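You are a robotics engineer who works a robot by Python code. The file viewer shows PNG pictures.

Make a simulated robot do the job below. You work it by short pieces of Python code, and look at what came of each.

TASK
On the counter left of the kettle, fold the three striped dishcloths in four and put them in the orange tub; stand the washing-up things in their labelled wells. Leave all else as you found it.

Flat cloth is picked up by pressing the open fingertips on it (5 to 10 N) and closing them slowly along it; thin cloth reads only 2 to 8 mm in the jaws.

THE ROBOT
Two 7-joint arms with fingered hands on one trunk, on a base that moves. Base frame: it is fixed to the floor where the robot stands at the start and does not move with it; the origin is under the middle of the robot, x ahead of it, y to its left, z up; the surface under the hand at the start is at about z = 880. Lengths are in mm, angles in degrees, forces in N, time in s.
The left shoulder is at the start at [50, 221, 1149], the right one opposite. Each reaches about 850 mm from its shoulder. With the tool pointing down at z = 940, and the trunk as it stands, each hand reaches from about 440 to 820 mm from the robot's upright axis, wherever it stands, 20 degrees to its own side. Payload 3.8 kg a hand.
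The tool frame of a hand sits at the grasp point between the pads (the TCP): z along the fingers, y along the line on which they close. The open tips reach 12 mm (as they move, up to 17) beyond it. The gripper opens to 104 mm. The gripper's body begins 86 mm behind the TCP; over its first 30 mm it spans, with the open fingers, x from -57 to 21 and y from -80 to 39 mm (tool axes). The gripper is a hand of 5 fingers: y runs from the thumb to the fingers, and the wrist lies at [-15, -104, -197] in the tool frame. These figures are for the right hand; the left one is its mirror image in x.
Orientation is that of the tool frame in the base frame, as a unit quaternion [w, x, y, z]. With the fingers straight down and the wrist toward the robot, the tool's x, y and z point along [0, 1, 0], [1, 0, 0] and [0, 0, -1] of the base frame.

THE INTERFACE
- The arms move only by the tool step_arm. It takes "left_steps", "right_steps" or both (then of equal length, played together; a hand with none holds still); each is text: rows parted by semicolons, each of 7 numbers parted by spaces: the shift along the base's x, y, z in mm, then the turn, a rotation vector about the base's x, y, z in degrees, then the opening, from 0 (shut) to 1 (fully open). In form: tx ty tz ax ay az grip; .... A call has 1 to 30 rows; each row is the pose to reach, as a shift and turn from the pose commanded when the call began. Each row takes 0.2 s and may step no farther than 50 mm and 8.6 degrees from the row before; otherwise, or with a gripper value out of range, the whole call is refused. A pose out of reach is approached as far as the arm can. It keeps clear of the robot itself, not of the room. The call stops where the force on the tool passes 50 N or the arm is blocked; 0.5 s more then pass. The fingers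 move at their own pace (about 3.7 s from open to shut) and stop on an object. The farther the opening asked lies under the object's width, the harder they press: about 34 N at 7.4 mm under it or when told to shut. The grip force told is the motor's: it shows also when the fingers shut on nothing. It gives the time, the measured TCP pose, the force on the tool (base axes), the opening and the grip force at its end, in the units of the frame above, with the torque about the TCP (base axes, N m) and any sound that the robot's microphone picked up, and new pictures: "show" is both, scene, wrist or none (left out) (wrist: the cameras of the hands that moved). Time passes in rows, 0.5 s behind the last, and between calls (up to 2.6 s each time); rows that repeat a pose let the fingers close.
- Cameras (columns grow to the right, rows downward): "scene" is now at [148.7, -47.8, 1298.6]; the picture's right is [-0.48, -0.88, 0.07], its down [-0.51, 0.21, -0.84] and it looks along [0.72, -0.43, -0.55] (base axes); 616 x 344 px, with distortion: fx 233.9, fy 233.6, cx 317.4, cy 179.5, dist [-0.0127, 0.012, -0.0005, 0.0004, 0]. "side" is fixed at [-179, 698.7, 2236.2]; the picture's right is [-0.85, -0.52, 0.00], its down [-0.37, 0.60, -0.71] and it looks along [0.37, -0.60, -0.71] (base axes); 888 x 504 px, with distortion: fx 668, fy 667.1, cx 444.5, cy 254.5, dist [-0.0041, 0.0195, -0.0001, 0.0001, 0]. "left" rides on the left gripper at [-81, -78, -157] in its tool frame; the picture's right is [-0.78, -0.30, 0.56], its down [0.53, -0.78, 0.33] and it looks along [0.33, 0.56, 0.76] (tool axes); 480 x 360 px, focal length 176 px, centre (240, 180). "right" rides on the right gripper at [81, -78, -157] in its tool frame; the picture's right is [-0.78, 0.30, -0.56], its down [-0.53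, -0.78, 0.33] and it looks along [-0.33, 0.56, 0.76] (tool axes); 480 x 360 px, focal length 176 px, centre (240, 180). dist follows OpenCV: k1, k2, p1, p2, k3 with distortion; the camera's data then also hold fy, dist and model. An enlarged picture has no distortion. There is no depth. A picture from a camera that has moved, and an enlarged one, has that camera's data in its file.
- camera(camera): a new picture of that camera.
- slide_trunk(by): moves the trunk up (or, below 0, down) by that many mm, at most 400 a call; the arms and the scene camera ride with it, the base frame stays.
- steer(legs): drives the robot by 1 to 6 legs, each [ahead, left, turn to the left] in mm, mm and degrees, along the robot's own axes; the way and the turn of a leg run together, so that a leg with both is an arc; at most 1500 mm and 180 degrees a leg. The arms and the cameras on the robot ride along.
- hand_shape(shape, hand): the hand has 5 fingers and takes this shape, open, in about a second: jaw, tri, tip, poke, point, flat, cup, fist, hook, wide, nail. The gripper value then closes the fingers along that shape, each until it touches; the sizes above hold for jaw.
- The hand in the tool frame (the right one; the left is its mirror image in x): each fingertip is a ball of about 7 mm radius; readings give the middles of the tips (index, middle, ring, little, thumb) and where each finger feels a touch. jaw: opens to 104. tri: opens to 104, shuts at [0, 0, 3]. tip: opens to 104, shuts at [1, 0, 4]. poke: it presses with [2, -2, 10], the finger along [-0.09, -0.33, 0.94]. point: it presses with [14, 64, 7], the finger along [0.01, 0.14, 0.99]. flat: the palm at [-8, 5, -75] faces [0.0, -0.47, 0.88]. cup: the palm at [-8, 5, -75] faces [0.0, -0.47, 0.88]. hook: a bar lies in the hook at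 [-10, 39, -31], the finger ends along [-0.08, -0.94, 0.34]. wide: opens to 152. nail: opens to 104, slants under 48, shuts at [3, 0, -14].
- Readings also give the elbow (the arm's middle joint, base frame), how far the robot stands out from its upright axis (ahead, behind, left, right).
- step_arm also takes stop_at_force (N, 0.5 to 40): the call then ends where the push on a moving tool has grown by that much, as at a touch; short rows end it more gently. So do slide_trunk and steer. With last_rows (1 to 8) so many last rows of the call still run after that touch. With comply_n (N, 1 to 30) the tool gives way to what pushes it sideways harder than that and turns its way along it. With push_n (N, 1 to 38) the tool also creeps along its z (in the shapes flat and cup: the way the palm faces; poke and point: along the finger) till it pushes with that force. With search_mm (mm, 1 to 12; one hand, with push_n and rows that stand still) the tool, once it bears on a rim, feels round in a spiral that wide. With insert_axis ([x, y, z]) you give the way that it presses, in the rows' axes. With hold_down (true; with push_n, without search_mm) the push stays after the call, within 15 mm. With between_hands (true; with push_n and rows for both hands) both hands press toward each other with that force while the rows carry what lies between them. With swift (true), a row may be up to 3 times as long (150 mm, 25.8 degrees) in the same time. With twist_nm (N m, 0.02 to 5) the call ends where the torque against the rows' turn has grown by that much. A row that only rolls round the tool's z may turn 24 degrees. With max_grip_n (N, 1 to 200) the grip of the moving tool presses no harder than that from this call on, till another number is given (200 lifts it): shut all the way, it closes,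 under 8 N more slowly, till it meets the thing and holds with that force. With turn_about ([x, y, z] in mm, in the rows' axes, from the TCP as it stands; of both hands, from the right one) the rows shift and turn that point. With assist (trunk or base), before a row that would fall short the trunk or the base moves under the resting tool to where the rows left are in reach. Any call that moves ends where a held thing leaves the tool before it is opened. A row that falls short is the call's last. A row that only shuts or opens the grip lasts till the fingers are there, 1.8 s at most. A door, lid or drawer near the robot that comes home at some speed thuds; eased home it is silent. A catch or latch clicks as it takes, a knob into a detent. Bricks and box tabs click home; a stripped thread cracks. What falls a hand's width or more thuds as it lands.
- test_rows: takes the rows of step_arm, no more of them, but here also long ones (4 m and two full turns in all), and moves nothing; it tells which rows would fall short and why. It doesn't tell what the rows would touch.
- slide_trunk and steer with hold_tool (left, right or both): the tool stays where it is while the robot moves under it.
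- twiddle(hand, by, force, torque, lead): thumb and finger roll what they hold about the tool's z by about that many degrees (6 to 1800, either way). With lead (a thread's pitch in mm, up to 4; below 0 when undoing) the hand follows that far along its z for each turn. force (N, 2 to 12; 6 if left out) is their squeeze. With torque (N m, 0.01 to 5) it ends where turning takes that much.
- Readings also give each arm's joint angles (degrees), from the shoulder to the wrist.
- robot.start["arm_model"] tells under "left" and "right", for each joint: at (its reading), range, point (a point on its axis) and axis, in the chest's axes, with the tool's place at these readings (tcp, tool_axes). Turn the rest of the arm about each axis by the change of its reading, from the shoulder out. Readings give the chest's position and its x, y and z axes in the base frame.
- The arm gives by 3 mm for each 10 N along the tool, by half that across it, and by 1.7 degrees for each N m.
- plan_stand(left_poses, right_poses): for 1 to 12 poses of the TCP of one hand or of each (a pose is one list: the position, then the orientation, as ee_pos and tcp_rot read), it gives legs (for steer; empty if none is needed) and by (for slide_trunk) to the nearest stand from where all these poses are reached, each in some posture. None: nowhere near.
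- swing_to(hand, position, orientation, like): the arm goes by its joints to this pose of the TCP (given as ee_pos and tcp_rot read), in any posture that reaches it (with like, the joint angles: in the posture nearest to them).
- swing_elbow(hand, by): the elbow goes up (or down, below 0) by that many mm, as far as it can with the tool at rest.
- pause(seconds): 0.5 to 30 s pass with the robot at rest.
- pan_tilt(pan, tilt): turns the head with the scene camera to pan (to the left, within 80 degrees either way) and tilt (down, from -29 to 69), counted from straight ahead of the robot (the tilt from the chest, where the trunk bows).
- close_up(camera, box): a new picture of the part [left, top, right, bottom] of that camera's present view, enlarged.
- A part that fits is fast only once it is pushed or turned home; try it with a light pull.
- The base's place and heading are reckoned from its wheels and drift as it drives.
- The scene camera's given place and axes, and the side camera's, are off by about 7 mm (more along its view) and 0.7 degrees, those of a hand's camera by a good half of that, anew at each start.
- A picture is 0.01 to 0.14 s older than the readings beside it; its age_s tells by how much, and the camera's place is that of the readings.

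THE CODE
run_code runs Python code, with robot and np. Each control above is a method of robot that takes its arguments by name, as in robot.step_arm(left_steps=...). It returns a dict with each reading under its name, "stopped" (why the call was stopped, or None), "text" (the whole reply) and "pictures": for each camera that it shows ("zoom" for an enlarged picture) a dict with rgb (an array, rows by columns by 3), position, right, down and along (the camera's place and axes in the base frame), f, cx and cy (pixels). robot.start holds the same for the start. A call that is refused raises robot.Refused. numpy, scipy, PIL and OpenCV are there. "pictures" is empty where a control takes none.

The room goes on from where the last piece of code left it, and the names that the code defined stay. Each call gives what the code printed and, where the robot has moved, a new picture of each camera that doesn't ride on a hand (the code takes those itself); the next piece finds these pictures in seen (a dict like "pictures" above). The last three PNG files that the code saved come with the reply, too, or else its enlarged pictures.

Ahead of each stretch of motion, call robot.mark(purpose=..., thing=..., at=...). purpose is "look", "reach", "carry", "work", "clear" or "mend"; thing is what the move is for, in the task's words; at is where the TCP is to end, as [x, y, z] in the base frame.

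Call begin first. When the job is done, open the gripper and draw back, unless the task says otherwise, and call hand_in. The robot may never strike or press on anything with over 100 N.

Request:
begin()

```text
The code runs in /workdir/runs/start0.
time: 0.0
left_ee_pos: [590.5, 74.7, 1097.4]
left_tcp_rot: [-0.001, 0.71, 0.705, -0.001]
left_contact_force: [0.0, 0.0, 0.0]
left_ft_torque: [0.0, 0.0, 0.0]
left_gripper_width: 103.7
left_gripper_force: 0.1
left_shape: jaw
left_fingertips: [[-6.5, 58.7, 2.5], [11.4, 58.9, 4.0], [27.3, 59.9, 0.9], [42.8, 57.3, -19.6], [0.2, -58.9, 1.8]]
left_joint angles: [92.3, 26.5, -58.2, 90.7, 52.5, -97.8, 50.4]
left_elbow: [323.1, 328.9, 1136.8]
right_ee_pos: [486.0, -371.2, 1114.8]
right_tcp_rot: [-0.002, 0.707, 0.707, -0.001]
right_contact_force: [0.0, 0.0, 0.0]
right_ft_torque: [0.0, 0.0, 0.0]
right_gripper_width: 103.7
right_gripper_force: 0.0
right_shape: jaw
right_fingertips: [[6.4, 58.0, 3.3], [-11.1, 59.4, 4.5], [-28.0, 59.2, -0.4], [-43.3, 57.0, -18.9], [0.7, -58.6, 1.9]]
right_joint angles: [6.4, 106.8, 19.7, 109.8, 96.4, -67.1, 26.9]
right_elbow: [80.0, -497.8, 1242.1]
trunk travel left (down, up): [-227.0, 229.0]
robot x, y, heading: [-0.1, -2.2, -0.1]
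stands out: [670.0, 320.0, 410.0, 570.0]
chest position: [10.6, -0.1, 1154.4]
chest axes: [[0.9903, 0.0, -0.1388], [0.0, 1.0, 0.0001], [0.1388, -0.0001, 0.9903]]
head pan, tilt: [-28.7, 26.2]
at 0 s; pictures: scene, side
```

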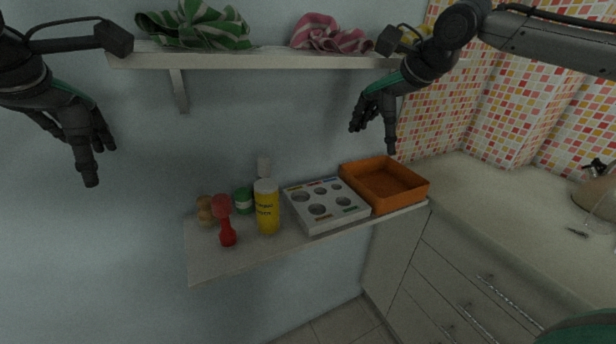

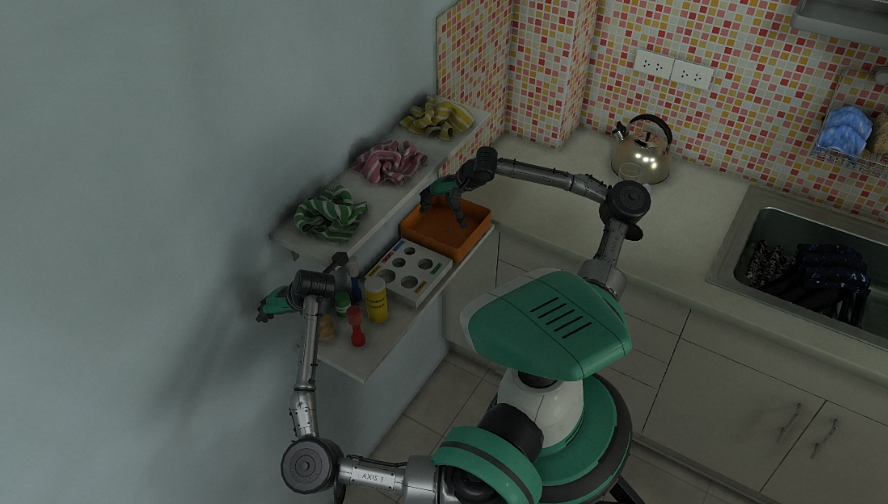

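```python
import numpy as np, json
from PIL import Image
print(robot.start.keys())
print(robot.start['arm_model'])
def save(p,name):
    Image.fromarray(p['rgb']).save(name)
def cam(p):
    return {k:v for k,v in p.items() if k!='rgb'}
for k,p in robot.start['pictures'].items(): print(k,cam(p))
z1=robot.close_up(camera='scene',box=[170,140,330,270])['pictures']['zoom']; save(z1,'z1.png'); print(cam(z1), z1['rgb'].shape)
z2=robot.close_up(camera='scene',box=[275,145,435,245])['pictures']['zoom']; save(z2,'z2.png')
z3=robot.close_up(camera='side',box=[270,180,520,390])['pictures']['zoom']; save(z3,'z3.png')
```

```text
dict_keys(['stopped', 'text', 'time', 'left_ee_pos', 'left_tcp_rot', 'left_contact_force', 'left_ft_torque', 'left_gripper_width', 'left_gripper_force', 'left_shape', 'left_fingertips', 'left_joint angles', 'left_elbow', 'right_ee_pos', 'right_tcp_rot', 'right_contact_force', 'right_ft_torque', 'right_gripper_width', 'right_gripper_force', 'right_shape', 'right_fingertips', 'right_joint angles', 'right_elbow', 'trunk travel left (down, up)', 'robot x, y, heading', 'stands out', 'chest position', 'chest axes', 'head pan, tilt', 'pictures', 'arm_model'])
{'left': {'at': [92.25, 26.5, -58.16, 90.74, 52.53, -97.8, 50.4], 'range': [[-66.0, 170.0], [-23.0, 147.0], [-147.0, 147.0], [2.0, 144.0], [-164.0, 164.0], [-115.0, 115.0], [-172.0, 172.0]], 'point': [[39.7, 152.2, 0.2], [39.7, 221.2, 0.2], [118.0, 260.3, 3.3], [311.4, 329.0, 26.6], [374.3, 261.5, 84.7], [451.6, 90.7, 205.5], [490.4, 90.5, 166.5]], 'axis': [[0.0, -1.0, 0.0001], [-0.0395, 0.0001, 0.9992], [-0.8942, -0.4462, -0.0353], [0.2688, -0.4722, -0.8395], [-0.3464, 0.7659, -0.5417], [-0.5498, -0.6336, -0.5443], [-0.7061, 0.0044, 0.7081]], 'slides': [False, False, False, False, False, False, False], 'tcp':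 [582.1, 74.9, 24.5], 'tool_axes': [[0.0066, 1.0, 0.0004], [0.9904, -0.0066, 0.1378], [0.1378, -0.0005, -0.9905]]}, 'right': {'at': [6.4, 106.84, 19.7, 109.82, 96.45, -67.15, 26.93], 'range': [[-66.0, 170.0], [-23.0, 147.0], [-147.0, 147.0], [2.0, 144.0], [-164.0, 164.0], [-115.0, 115.0], [-172.0, 172.0]], 'point': [[39.7, -152.0, 0.2], [39.7, -221.0, 0.2], [36.8, -304.9, 25.5], [56.8, -497.6, 96.9], [154.9, -479.6, 141.0], [346.1, -386.7, 208.6], [384.8, -386.6, 169.5]], 'axis': [[0.0, -1.0, 0.0001], [-0.9937, 0.0, -0.1118], [-0.0324, -0.9571, 0.288], [-0.4358, 0.2728, 0.8577], [0.8572, 0.4165, 0.303], [0.3218, -0.8924, 0.3164], [0.7035, 0.0017, -0.7107]], 'slides': [False, False, False, False, False, False, False], 'tcp': [476.0, -371.2, 27.2], 'tool_axes': [[0.0001, 1.0, 0.0025], [0.991, -0.0005, 0.1341], [0.1341, 0.0025, -0.991]]}}
scene {'position': array([ 148.7,  -47.8, 1298.6]), 'right': array([-0.4761, -0.8769,  0.0667]), 'down': array([-0.5076,  0.2121, -0.8351]), 'along': array([ 0.7181, -0.4314, -0.546 ]), 'f': 233.9, 'cx': 317.4, 'cy': 179.5, 'fy': 233.6, 'dist': array([-0.0127,  0.012 , -0.0005,  0.0004,  0.    ]), 'model': 'radial', 'age_s': 0.034}
right {'position': array([ 409.4, -290.2, 1273.6]), 'right': array([ 0.298 , -0.7781,  0.553 ]), 'down': array([-0.7792, -0.5329, -0.3299]), 'along': array([ 0.5514, -0.3326, -0.7651]), 'f': 176.2, 'cx': 240.0, 'cy': 180.0, 'age_s': 0.041}
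left {'position': array([ 512.4,   -6.9, 1255. ]), 'right': array([-0.3024, -0.7742, -0.5561]), 'down': array([-0.7734,  0.5402, -0.3315]), 'along': array([ 0.5571,  0.3299, -0.7622]), 'f': 176.2, 'cx': 240.0, 'cy': 180.0, 'age_s': 0.044}
side {'position': array([-179. ,  698.7, 2236.2]), 'right': array([-0.8515, -0.5243,  0.    ]), 'down': array([-0.3713,  0.603 , -0.7061]), 'along': array([ 0.3702, -0.6012, -0.7081]), 'f': 668.0, 'cx': 444.5, 'cy': 254.5, 'fy': 667.1, 'dist': array([-0.0041,  0.0195, -0.0001,  0.0001,  0.    ]), 'model': 'radial', 'age_s': 0.029}
{'position': array([ 148.7,  -47.8, 1298.6]), 'right': array([-0.4761, -0.8769,  0.0667]), 'down': array([-0.5076,  0.2121, -0.8351]), 'along': array([ 0.7181, -0.4314, -0.546 ]), 'f': 620.3, 'cx': 487.5, 'cy': 105.0, 'age_s': 0.034} (346, 616, 3)
at 0 s; pictures: z1.png, z2.png, z3.png
```

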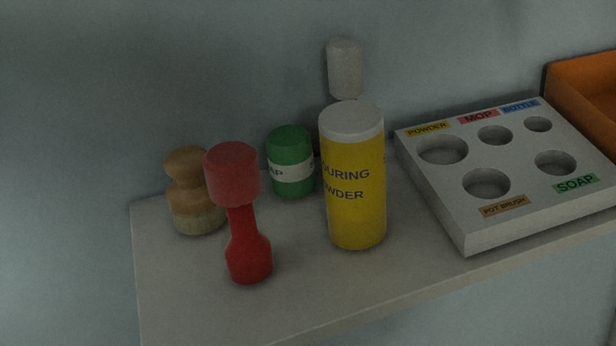

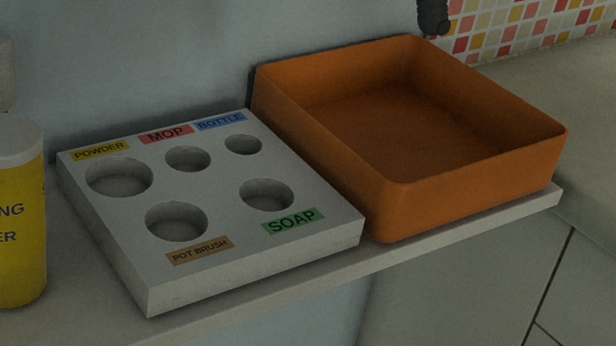

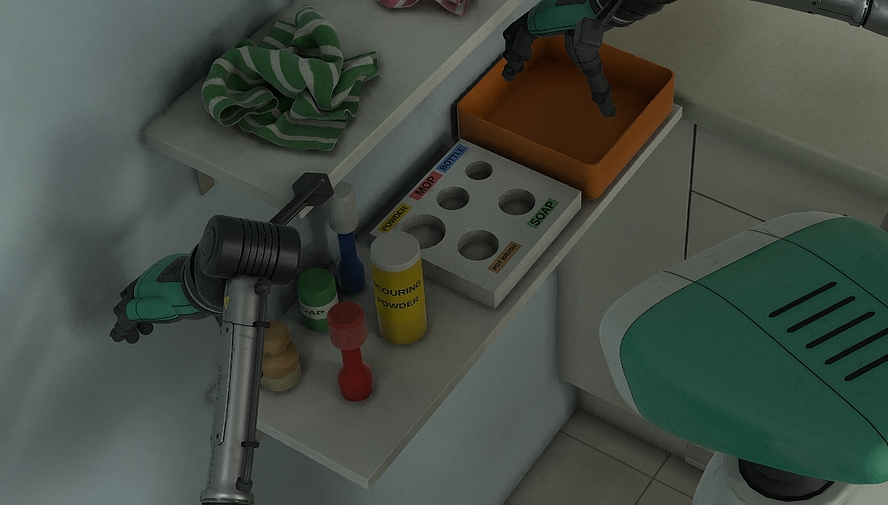

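```python
z4=robot.close_up(camera='side',box=[260,80,520,270])['pictures']['zoom']; save(z4,'z4.png')
pl=robot.camera(camera='left')['pictures']['left']; pr=robot.camera(camera='right')['pictures']['right']
Image.fromarray(np.hstack([pl['rgb'],pr['rgb']])).resize((1920,720),Image.LANCZOS).save('h.png')
z5=robot.close_up(camera='side',box=[440,80,800,330])['pictures']['zoom']; save(z5,'z5.png')
```

```text
at 0 s; pictures: z4.png, h.png, z5.png
```

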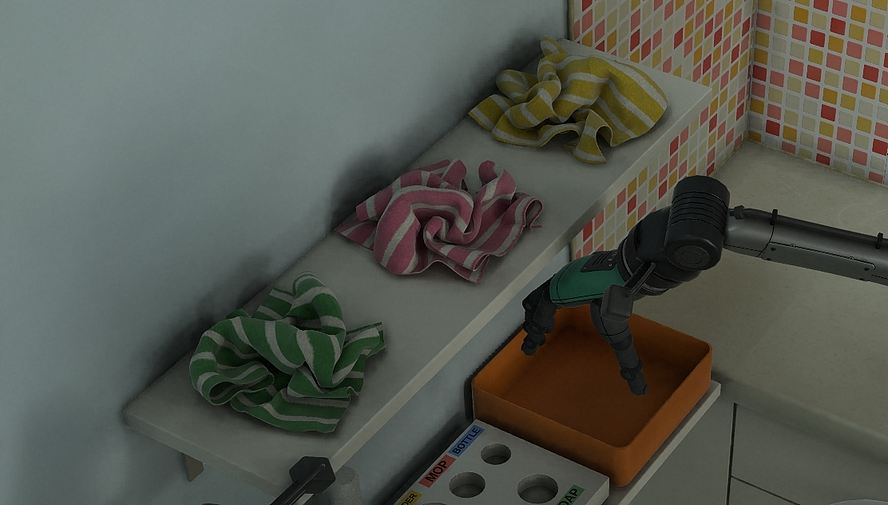

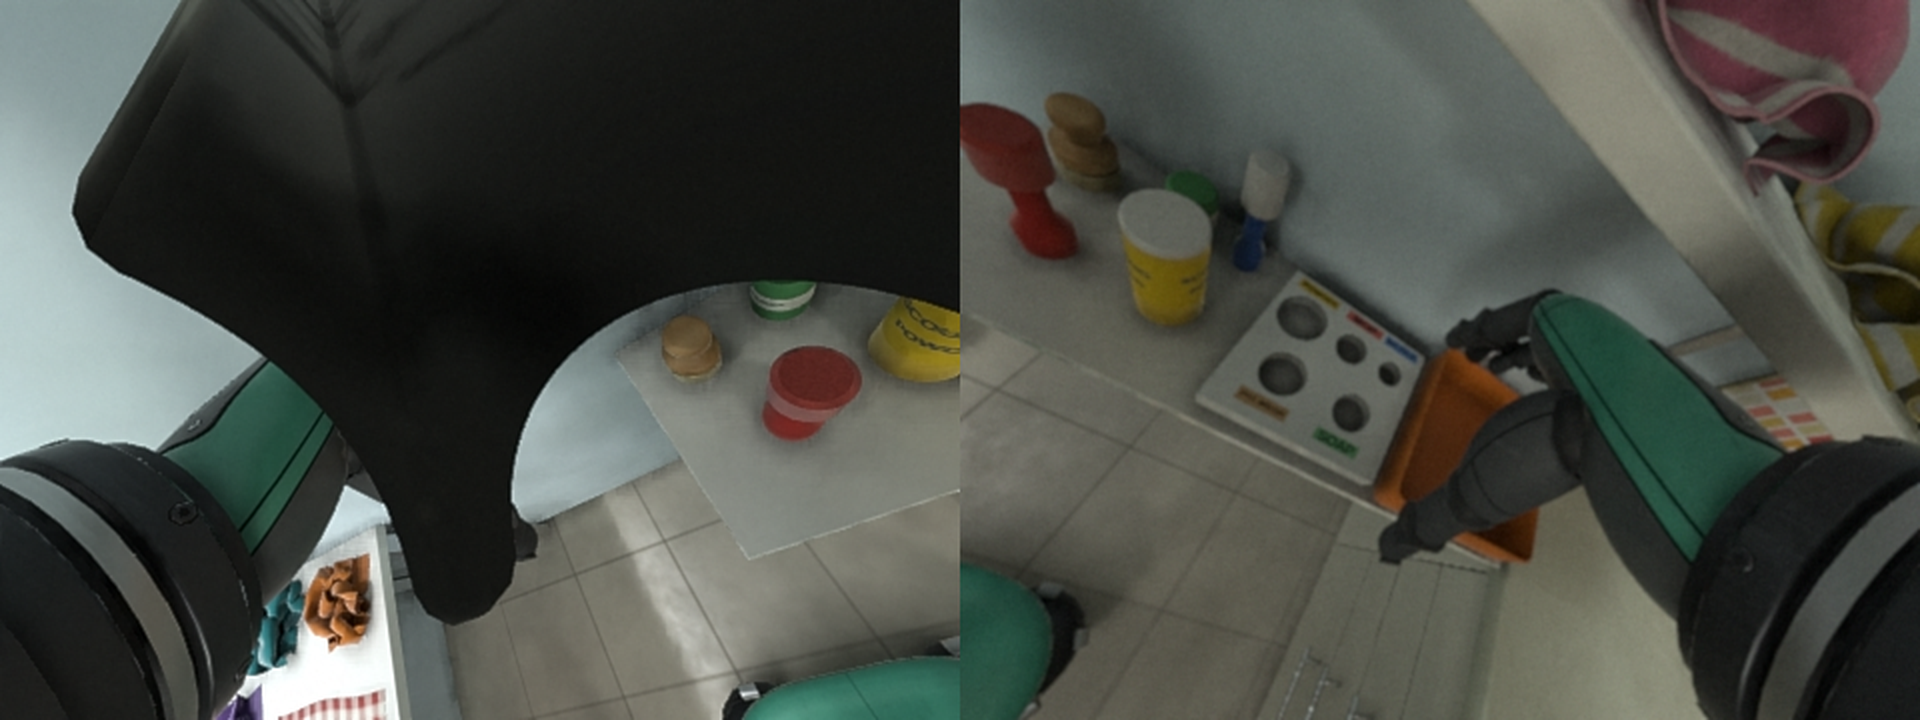

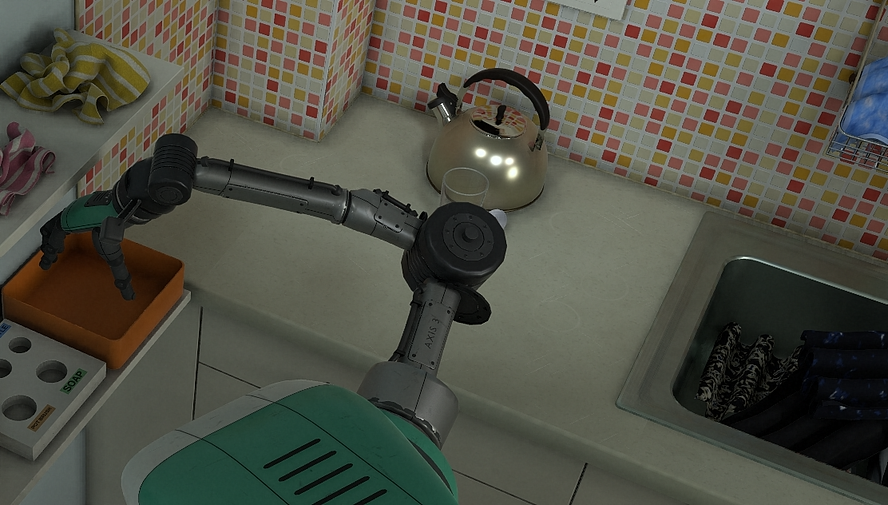

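```python
import cv2
from scipy.spatial.transform import Rotation as Rot
from scipy.optimize import least_squares
def ray(p,u,v):
    f=p['f']; fy=p.get('fy',f)
    if 'dist' in p and p['dist'] is not None:
        K=np.array([[f,0,p['cx']],[0,fy,p['cy']],[0,0,1.]])
        x,y=cv2.undistortPoints(np.array([[[u,v]]],float),K,np.array(p['dist'],float))[0,0]
    else:
        x=(u-p['cx'])/f; y=(v-p['cy'])/fy
    d=x*np.array(p['right'])+y*np.array(p['down'])+np.array(p['along'])
    return np.array(p['position'],float), d/np.linalg.norm(d)
def onz(p,u,v,z):
    o,d=ray(p,u,v); return o+d*(z-o[2])/d[2]
def proj(p,X):
    X=np.atleast_2d(np.array(X,float))-np.array(p['position'])
    c=np.stack([X@p['right'],X@p['down'],X@p['along']],1)
    f=p['f']; fy=p.get('fy',f)
    if 'dist' in p and p['dist'] is not None:
        K=np.array([[f,0,p['cx']],[0,fy,p['cy']],[0,0,1.]])
        return cv2.projectPoints(c,np.zeros(3),np.zeros(3),K,np.array(p['dist'],float))[0][:,0]
    return np.stack([p['cx']+f*c[:,0]/c[:,2],p['cy']+fy*c[:,1]/c[:,2]],1)
def tri(*obs):
    A=np.zeros((3,3));b=np.zeros(3);R=[]
    for p,u,v in obs:
        o,d=ray(p,u,v);M=np.eye(3)-np.outer(d,d);A+=M;b+=M@o;R.append((o,M))
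    X=np.linalg.solve(A,b)
    return X.round(1),[round(float(np.linalg.norm(M@(X-o))),1) for o,M in R]
np.set_printoptions(suppress=True,precision=1,linewidth=160)
S0=robot.start['pictures']['scene']; D0=robot.start['pictures']['side']
print('shelf front-left',tri((S0,188,287),(z3,367,487)))
print('shelf front-right',tri((z2,562,189),(z3,682,106)))
print('holder front-left top',tri((z2,148,287),(z3,495,292)))
print('holder front-right top',tri((z2,365,217),(z3,581,193)))
print('holder back-right top',tri((z2,247,108),(z3,464,138)))
print('holder back-left top',tri((z2,56,152),(z3,370,232)))
for n,a,b in [('powder',(119,177),(424,231)),('mop',(187,159),(452,198)),('bottle',(243,144),(478,170)),('pot',(176,220),(477,245)),('soap',(266,194),(516,202))]:
    print('well',n,tri((z2,*a),(z3,*b)))
print('tub FL',tri((z2,397,185),(z3,594,166)))
print('tub FR',tri((z2,567,130),(z3,674,73)))
print('tub BL',tri((z2,257,66),(z3,458,103)))
print('powder top',tri((z1,351,116),(z3,396,248)))
print('mop top',tri((z1,231,157),(z3,347,314)))
print('soap top',tri((z1,288,137),(z3,316,280)))
print('bottle top',tri((z1,344,45),(z3,342,190)))
print('pot top',tri((z1,185,158),(z3,273,331)))
print('upper shelf FL top',tri((S0,105,51),(z3,301,200)))
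```

```text
shelf front-left (array([471.2,  19.5, 878. ]), [1.8, 1.8])
shelf front-right (array([ 471.6, -645. ,  876.4]), [0.8, 0.8])
holder front-left top (array([ 483.1, -236.2,  915.6]), [0.0, 0.0])
holder front-right top (array([ 483.9, -420. ,  910.7]), [1.4, 1.4])
holder back-right top (array([ 650.4, -422.1,  911.5]), [0.8, 0.8])
holder back-left top (array([ 654.2, -239.1,  911.5]), [0.6, 0.6])
well powder (array([ 602.6, -271.5,  912.4]), [0.7, 0.7])
well mop (array([ 609.1, -336.5,  906.3]), [0.2, 0.2])
well bottle (array([ 609.6, -391.7,  905.6]), [0.2, 0.2])
well pot (array([ 542.8, -289.8,  907.6]), [0.2, 0.2])
well soap (array([ 542.5, -370.3,  906.6]), [0.3, 0.3])
tub FL (array([ 479.8, -441.2,  938.3]), [0.8, 0.8])
tub FR (array([ 478.7, -630. ,  939.4]), [0.4, 0.4])
tub BL (array([ 673.9, -445.1,  938.4]), [1.5, 1.5])
powder top (array([ 555.6, -165.2, 1010.9]), [0.1, 0.1])
mop top (array([ 548.9,  -71.4, 1003.7]), [0.4, 0.4])
soap top (array([ 641. , -129. ,  943.7]), [0.9, 0.9])
bottle top (array([ 641.1, -188.3, 1029.6]), [1.0, 1.0])
pot top (array([626.3, -41. , 957.6]), [1.3, 1.3])
upper shelf FL top (array([ 503.9,   12.4, 1263.1]), [2.0, 2.0])
at 0 s; pictures: none, as the robot has not moved
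```

```python
robot.mark(purpose='look',thing='counter left of the kettle',at=[486,-371,1115])
r=robot.pan_tilt(pan=-72,tilt=32)
S1=r['pictures']['scene']; print(cam(S1))
Image.fromarray(S1['rgb']).resize((1540,860),Image.LANCZOS).save('s1.png')
```

```text
{'position': array([  90.9,  -91.8, 1296.5]), 'right': array([-0.9, -0.3,  0.1]), 'down': array([-0.3,  0.5, -0.8]), 'along': array([ 0.2, -0.8, -0.6]), 'f': 233.9, 'cx': 317.4, 'cy': 179.5, 'fy': 233.6, 'dist': array([-0.,  0., -0.,  0.,  0.]), 'model': 'radial', 'age_s': 0.039}
at 2 s; pictures: scene, side, s1.png
```

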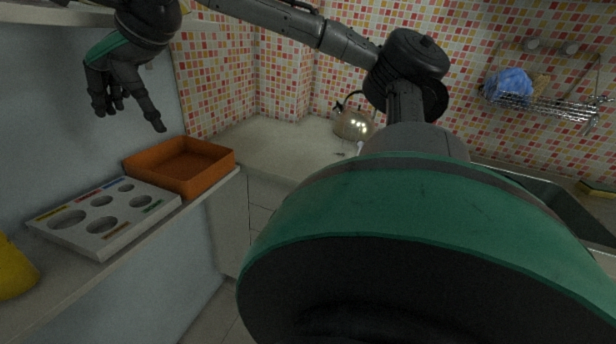

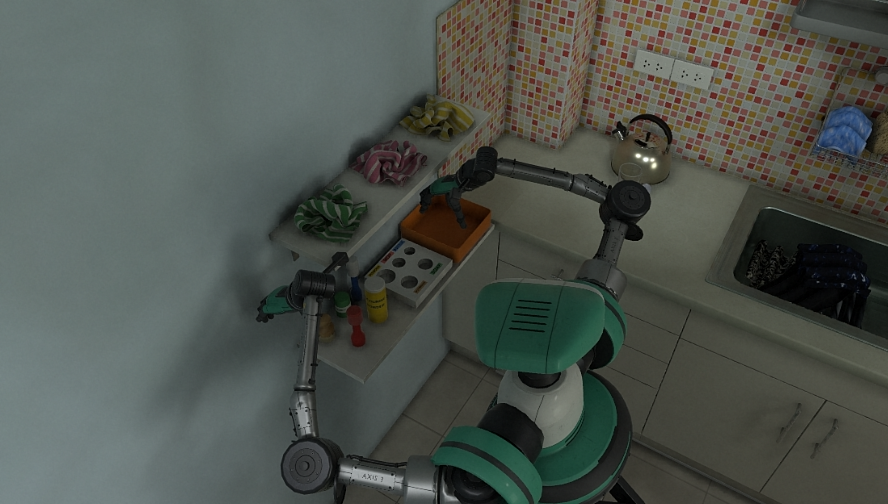

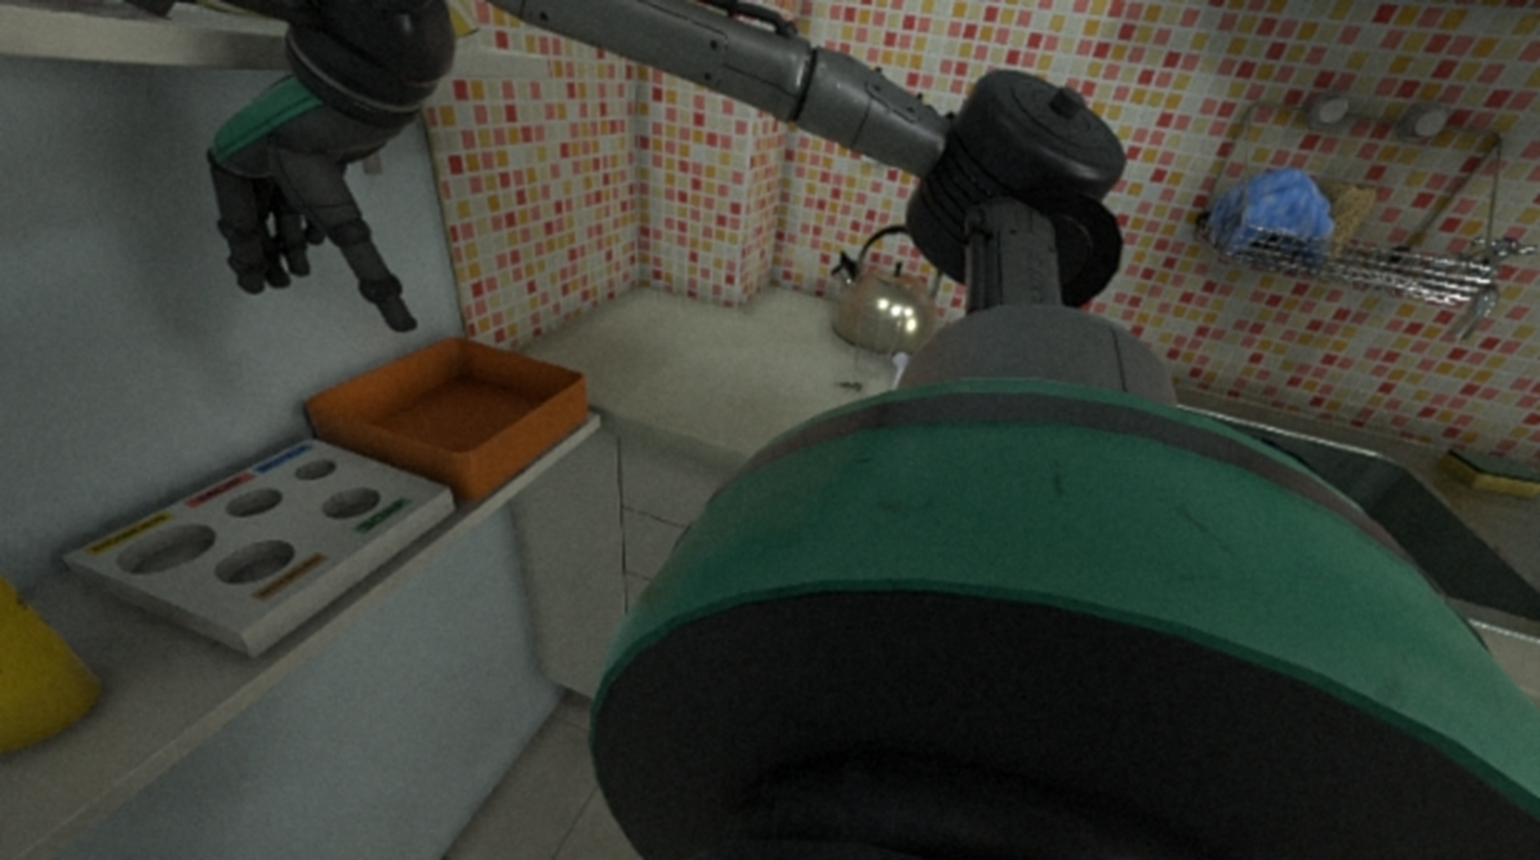

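```python
z6=robot.close_up(camera='scene',box=[180,85,390,205])['pictures']['zoom']; save(z6,'z6.png')
z7=robot.close_up(camera='side',box=[470,110,690,260])['pictures']['zoom']; save(z7,'z7.png')
z8=robot.close_up(camera='side',box=[400,230,760,504])['pictures']['zoom']; save(z8,'z8.png')
```

```text
at 2 s; pictures: z6.png, z7.png, z8.png
```

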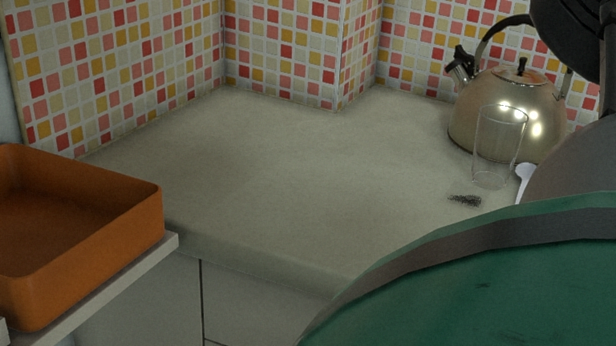

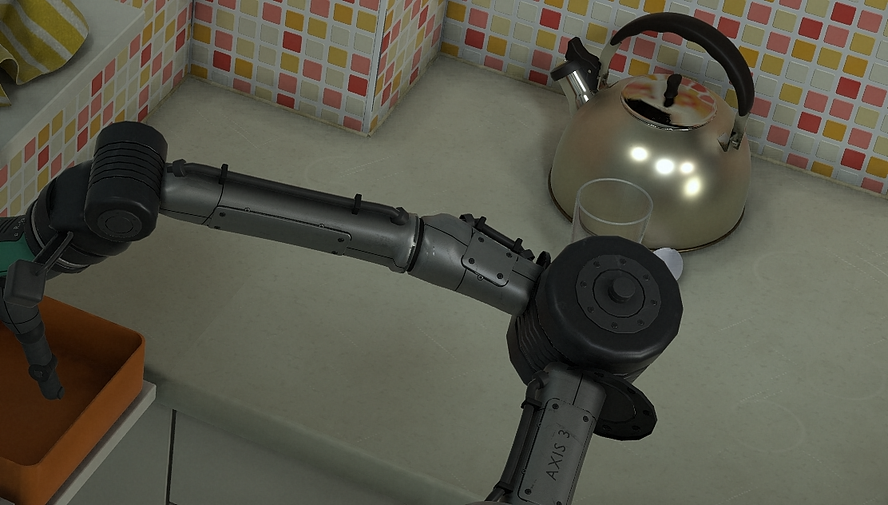

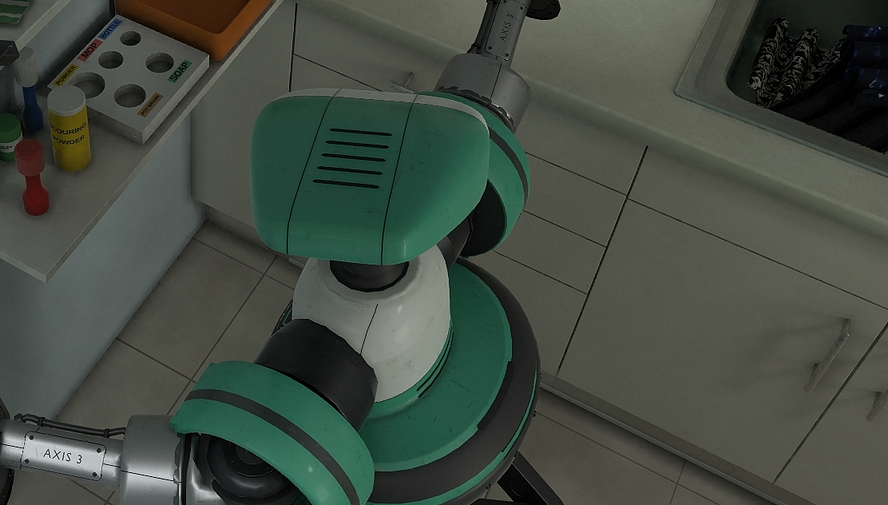

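```python
print('pillar corner',tri((z6,337,112),(z7,368,137)))
print('pillar/left wall',tri((z6,223,85),(z7,189,75)))
print('pillar/back wall',tri((z6,376,84),(z7,441,54)))
print('glass top',tri((z6,503,113),(z7,613,201)))
print('spoon bowl',tri((z6,526,170),(z7,668,263)))
print('kettle knob',tri((z6,523,59),(z7,675,77)))
print('door gap top',tri((z6,200,259),(z7,175,410)))
for zc in (850,):
  print('crumbs',onz(z6,465,200,zc),'glassbase',onz(z6,490,180,zc))
  print('front edge',onz(z6,180,228,zc),onz(z6,340,272,zc),onz(z7,160,362,zc),onz(z7,460,480,zc), onz(z5,617,407,zc))
  print('left wall',onz(z6,80,157,zc),onz(z6,150,120,zc))
print('upper shelf',[onz(z4,*a,1263) for a in [(122,410),(712,86),(566,40)]])
print('cloths',[onz(z4,*a,1285) for a in [(285,360),(440,220),(570,105)]])
print('lower shelf back-left',tri((z1,130,201),(pl,620/2,357/2)), onz(z1,130,201,878))
```

```text
pillar corner (array([  467.5, -1078.3,   878.6]), [2.4, 2.4])
pillar/left wall (array([  674.5, -1078.7,   876.6]), [4.6, 4.6])
pillar/back wall (array([  465.7, -1260.3,   873.8]), [1.8, 1.8])
glass top (array([ 190.4, -977.5,  978.2]), [2.2, 2.2])
spoon bowl (array([  144.8, -1060. ,   869.2]), [3.7, 3.7])
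kettle knob (array([  199.3, -1151.2,  1006.6]), [1.7, 1.7])
door gap top (array([ 455.5, -650. ,  846.5]), [2.2, 2.2])
crumbs [ 215.1 -951.6  850. ] glassbase [  196. -1037.   850.]
front edge [ 508.3 -688.   850. ] [ 303.7 -696.9  850. ] [ 495.7 -699.   850. ] [ 198.6 -700.8  850. ] [-137.5 -771.7  850. ]
left wall [ 721.7 -776.3  850. ] [ 722.1 -933.4  850. ]
upper shelf [array([ 679.1,   16.6, 1263. ]), array([ 501.5, -638.4, 1263. ]), array([ 668.6, -634.1, 1263. ])]
cloths [array([ 588.,  -81., 1285.]), array([ 587.8, -297.7, 1285. ]), array([ 585.3, -509.1, 1285. ])]
lower shelf back-left (array([677.7,   6.8, 886.7]), [7.2, 7.2]) [687.3  15.1 878. ]
at 2 s; pictures: none, as the robot has not moved
```

```python
z9=robot.close_up(camera='side',box=[255,210,385,300])['pictures']['zoom']; save(z9,'z9.png')
z10=robot.close_up(camera='scene',box=[0,0,240,135])['pictures']['zoom']; save(z10,'z10.png')
Image.fromarray(S0['rgb'][0:130,60:500]).resize((1760,520),Image.LANCZOS).save('s0.png')
for zc in (878,):
  print('crumbs',onz(z6,465,200,zc),'glassbase',onz(z6,490,180,zc))
  print('front edge',onz(z6,180,228,zc),onz(z6,340,272,zc),onz(z7,160,362,zc),onz(z7,460,480,zc), onz(z5,617,407,zc))
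  print('left wall',onz(z6,80,157,zc),onz(z6,150,120,zc))
```

```text
crumbs [ 207.3 -897.7  878. ] glassbase [ 189.4 -977.7  878. ]
front edge [ 482.1 -650.6  878. ] [ 290.3 -658.9  878. ] [ 482.1 -670.7  878. ] [ 191.  -672.5  878. ] [-138.3 -742.   878. ]
left wall [ 682.2 -733.4  878. ] [ 682.5 -880.6  878. ]
at 2 s; pictures: z9.png, z10.png, s0.png
```

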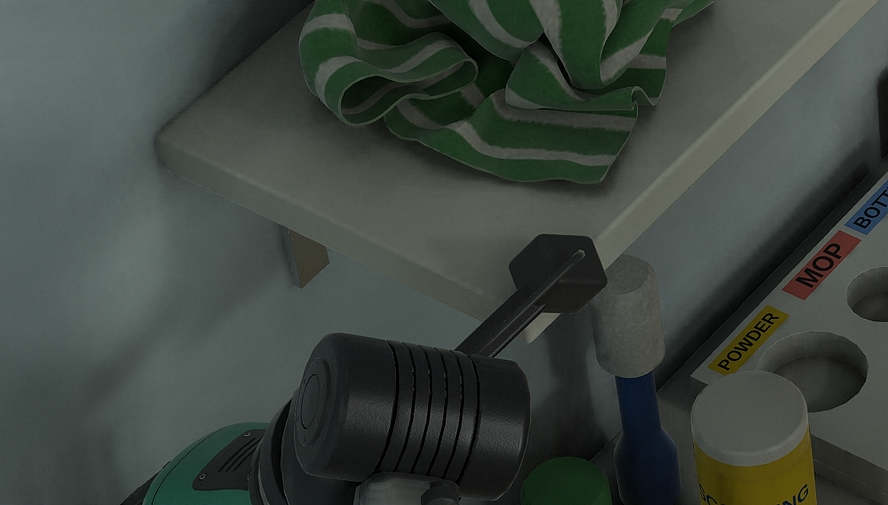

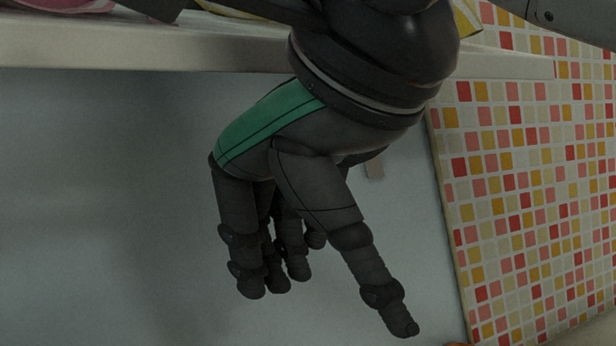

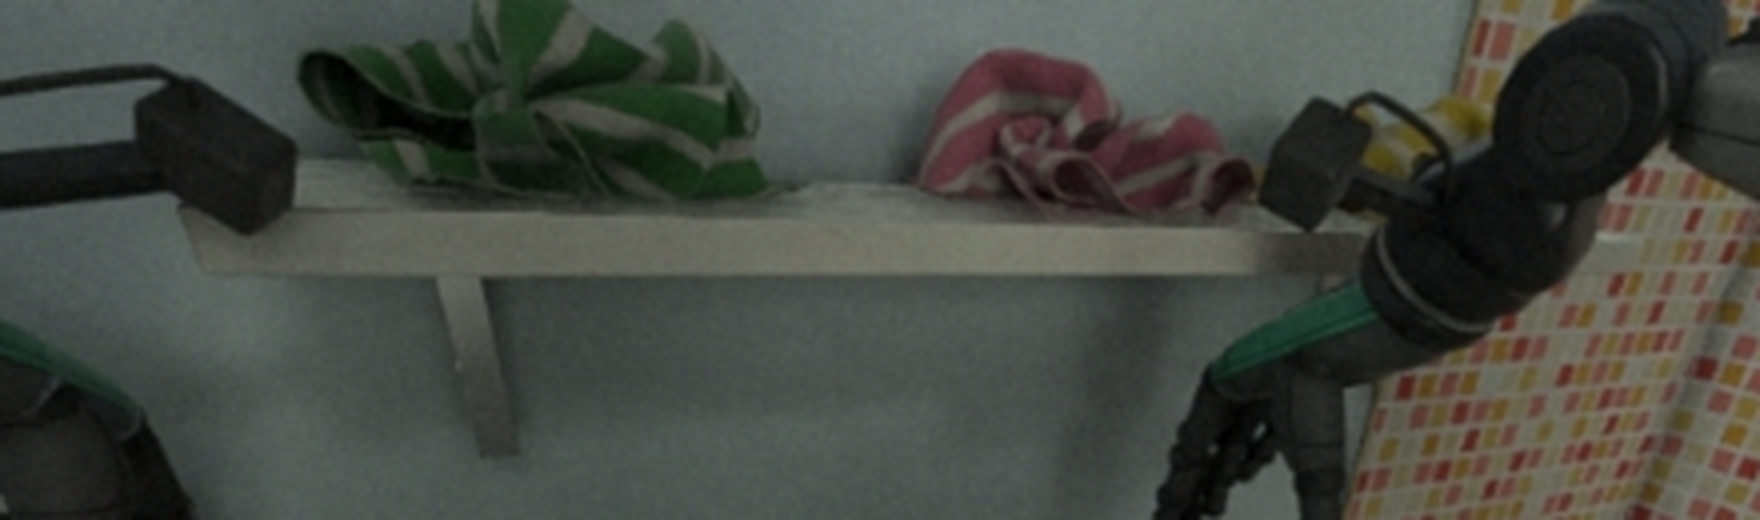

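```python
print('FL bottom',tri((S0,111.2,68.3),(z9,530,342)))
print('FR top',tri((z10,553,57),(z4,712,86)))
print('BL top',onz(z9,156,135,1255))
print('bracket low',tri((S0,60+480/4,456/4),(z9,298,289)))
print('left cam box',tri((S0,60+220/4,150/4),(z9,560,272)))
print('right cam box',tri((S0,60+1315/4,165/4),(z4,617,302)))
print('right thumb',tri((z10,403,325),(z4,639,385),(S0,391,150)))
print(proj(z9,[[512.4,-6.9,1255]]), proj(z4,[[409.4,-290.2,1273.6]]))
```

```text
FL bottom (array([ 504.4,   14.6, 1245. ]), [0.2, 0.2])
FR top (array([ 504.6, -639.1, 1260.6]), [2.6, 2.6])
BL top [ 687.    10.4 1255. ]
bracket low (array([ 680.4,  -35.4, 1135. ]), [0.5, 0.5])
left cam box (array([ 496.9,    0.9, 1274.6]), [0.9, 0.9])
right cam box (array([ 394.5, -279. , 1289.8]), [0.7, 0.7])
right thumb (array([ 416.3, -356. , 1123.1]), [2.6, 1.9, 2.0])
[[546.  278.4]] [[609.2 303.3]]
at 2 s; pictures: none, as the robot has not moved
```

```python
def bright(p,g=0.7):
    a=p['rgb'].astype(float)/255
    a=a/np.percentile(a,99.5)
    return (np.clip(a,0,1)**g*255).astype(np.uint8)
def saveb(p,name,scale=1):
    im=Image.fromarray(bright(p))
    if scale!=1: im=im.resize((int(im.width*scale),int(im.height*scale)),Image.LANCZOS)
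    im.save(name)
g0=robot.close_up(camera='side',box=[275,178,385,248])['pictures']['zoom']; saveb(g0,'g0.png',1.5)
p0=robot.close_up(camera='side',box=[335,128,445,198])['pictures']['zoom']; saveb(p0,'p0.png',1.5)
y0=robot.close_up(camera='side',box=[385,85,495,155])['pictures']['zoom']; saveb(y0,'y0.png',1.5)
t=robot.test_rows(left_steps='-150 30 10 0 0 0 1; -150 30 250 0 0 0 1',right_steps='-90 0 0 0 0 0 1; -90 0 240 0 0 0 1')
print(t)
```

```text
{'stopped': None, 'text': 'every row is in reach\nleft fingertips at the last pose, as now bent (base frame): [[498.0, 98.0, 1345.0], [499.0, 115.0, 1344.0], [501.0, 132.0, 1348.0], [498.0, 147.0, 1367.0], [381.0, 105.0, 1346.0]]\nright fingertips at the last pose, as now bent (base frame): [[454.0, -365.0, 1352.0], [455.0, -382.0, 1351.0], [455.0, -399.0, 1355.0], [453.0, -414.0, 1374.0], [337.0, -371.0, 1353.0]]', 'every row is in reach': '', 'left fingertips at the last pose, as now bent (base frame)': [[498.0, 98.0, 1345.0], [499.0, 115.0, 1344.0], [501.0, 132.0, 1348.0], [498.0, 147.0, 1367.0], [381.0, 105.0, 1346.0]], 'right fingertips at the last pose, as now bent (base frame)': [[454.0, -365.0, 1352.0], [455.0, -382.0, 1351.0], [455.0, -399.0, 1355.0], [453.0, -414.0, 1374.0], [337.0, -371.0, 1353.0]], 'pictures': {}}
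at 2 s; pictures: scene, side, g0.png, p0.png, y0.png
```

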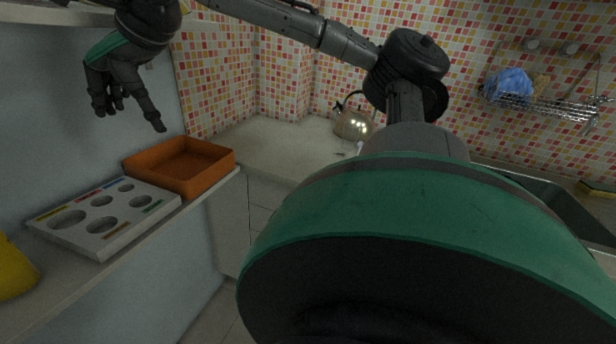

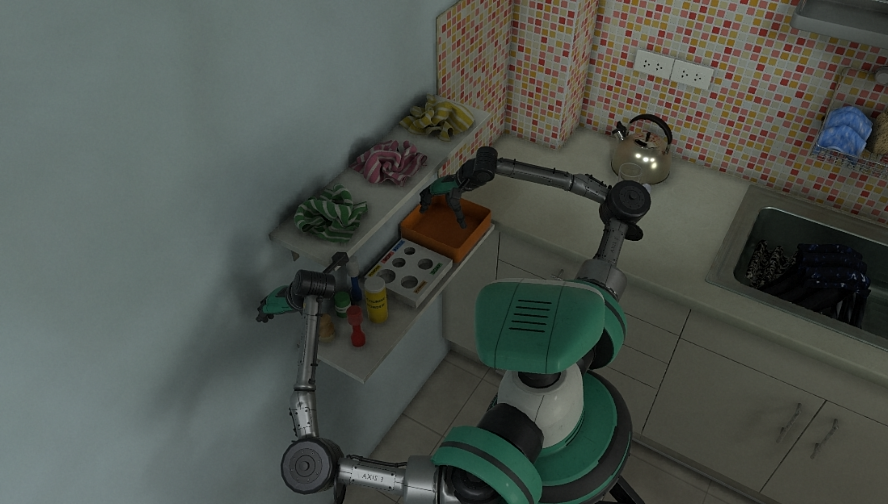

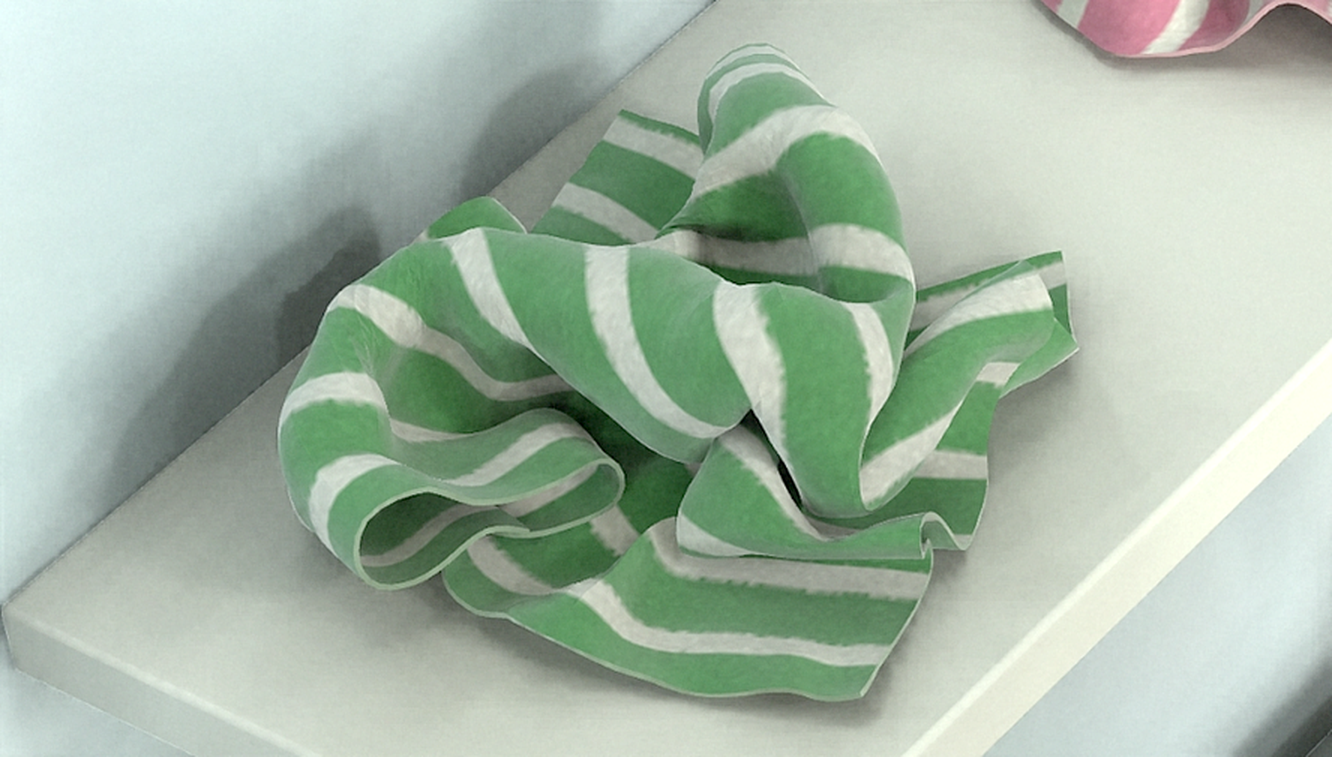

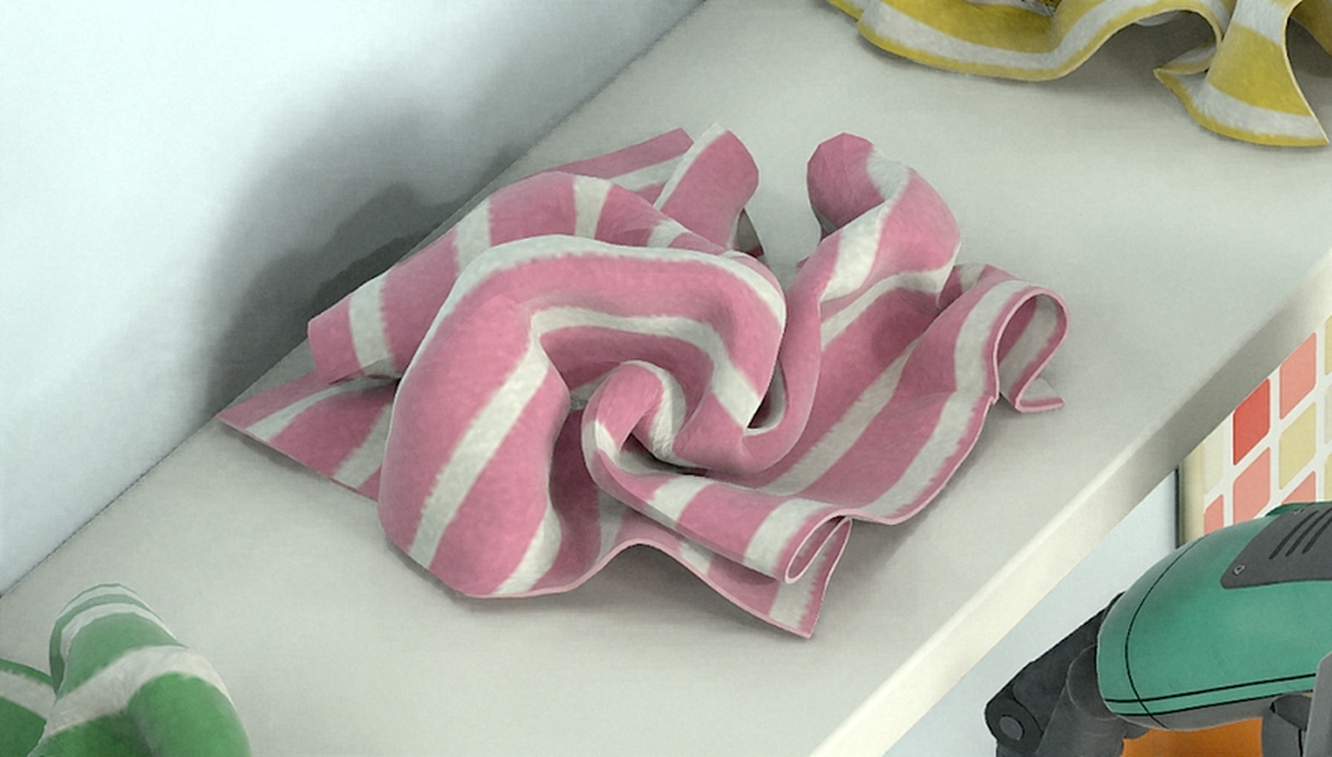

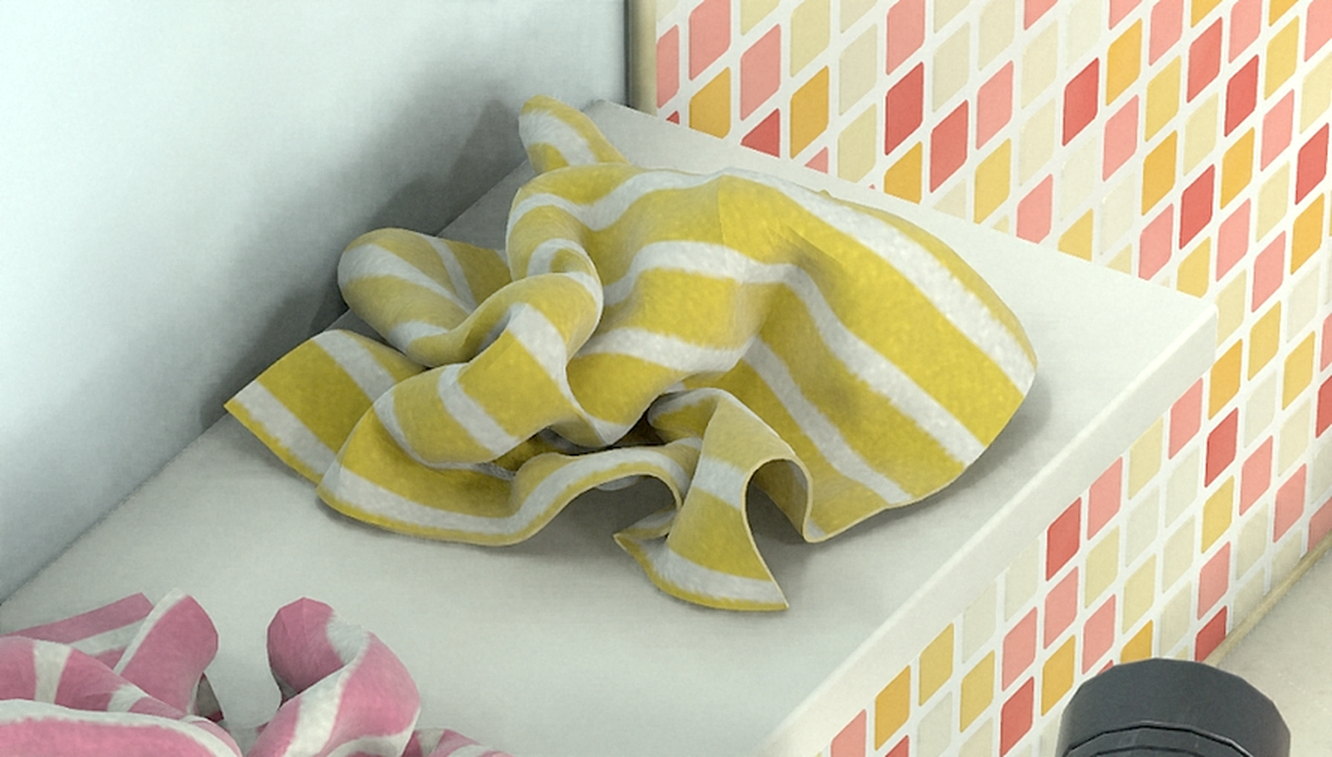

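```python
for n,p,pts in [('green',g0,[(862,697),(1060,252),(622,110),(1078,348),(930,555),(700,695),(508,617)]),('pink',p0,[(810,637),(1062,403),(220,415),(762,250)]),('yellow',y0,[(787,607),(830,192),(225,405),(615,537)])]:
    print(n,[onz(p,u/1.5,v/1.5,1264).round(0).tolist() for u,v in pts])
AM=robot.start['arm_model']
def q2R(q): return Rot.from_quat([q[1],q[2],q[3],q[0]])
def R2q(R):
    x,y,z,w=R.as_quat(); return [float(w),float(x),float(y),float(z)]
def fk(side,q,chest_p,chest_ax):
    m=AM[side]; C=np.array(chest_ax).T; 
    T=np.eye(4); pts=[]
    for i in range(7):
        a=np.array(m['axis'][i]);a/=np.linalg.norm(a);p=np.array(m['point'][i])
        pts.append(T[:3,:3]@p+T[:3,3])
        Ri=Rot.from_rotvec(a*np.radians(q[i]-m['at'][i])).as_matrix()
        Ti=np.eye(4);Ti[:3,:3]=Ri;Ti[:3,3]=p-Ri@p
        T=T@Ti
    tcp=T[:3,:3]@np.array(m['tcp'])+T[:3,3]
    Rt=T[:3,:3]@np.array(m['tool_axes']).T
    return (C@np.array(pts).T).T+chest_p, C@tcp+chest_p, C@Rt
st=robot.start
for s in ('left','right'):
    P,t,R=fk(s,st[s+'_joint angles'],np.array(st['chest position']),st['chest axes'])
    print(s,P,t,R.round(2),np.linalg.norm(np.diff(P,axis=0),axis=1))
```

```text
green [[520.0, -51.0, 1264.0], [566.0, -178.0, 1264.0], [672.0, -167.0, 1264.0], [545.0, -156.0, 1264.0], [533.0, -91.0, 1264.0], [547.0, -35.0, 1264.0], [593.0, -33.0, 1264.0]]
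pink [[524.0, -263.0, 1264.0], [522.0, -359.0, 1264.0], [677.0, -259.0, 1264.0], [610.0, -371.0, 1264.0]]
yellow [[523.0, -473.0, 1264.0], [604.0, -627.0, 1264.0], [679.0, -473.0, 1264.0], [571.0, -476.0, 1264.0]]
left [[  49.9  152.1 1149.1]
 [  49.9  221.1 1149.1]
 [ 127.9  260.2 1141.4]
 [ 322.7  328.9 1137.8]
 [ 393.1  261.4 1186.6]
 [ 486.4   90.6 1295.4]
 [ 519.5   90.4 1251.4]] [ 590.7   75.  1098.1] [[ 0.  1. -0.]
 [ 1. -0.  0.]
 [ 0. -0. -1.]] [ 69.   87.6 206.6 109.  223.   55. ]
right [[  49.9 -152.1 1149.1]
 [  49.9 -221.1 1149.1]
 [  50.6 -305.  1174.5]
 [  80.3 -497.8 1242.2]
 [ 183.6 -479.8 1272.3]
 [ 382.3 -387.  1312.8]
 [ 415.3 -386.9 1268.8]] [ 486.  -371.5 1115.3] [[ 0.  1. -0.]
 [ 1. -0.  0.]
 [ 0. -0. -1.]] [ 69.   87.7 206.5 109.  223.1  55. ]
at 2 s; pictures: none, as the robot has not moved
```

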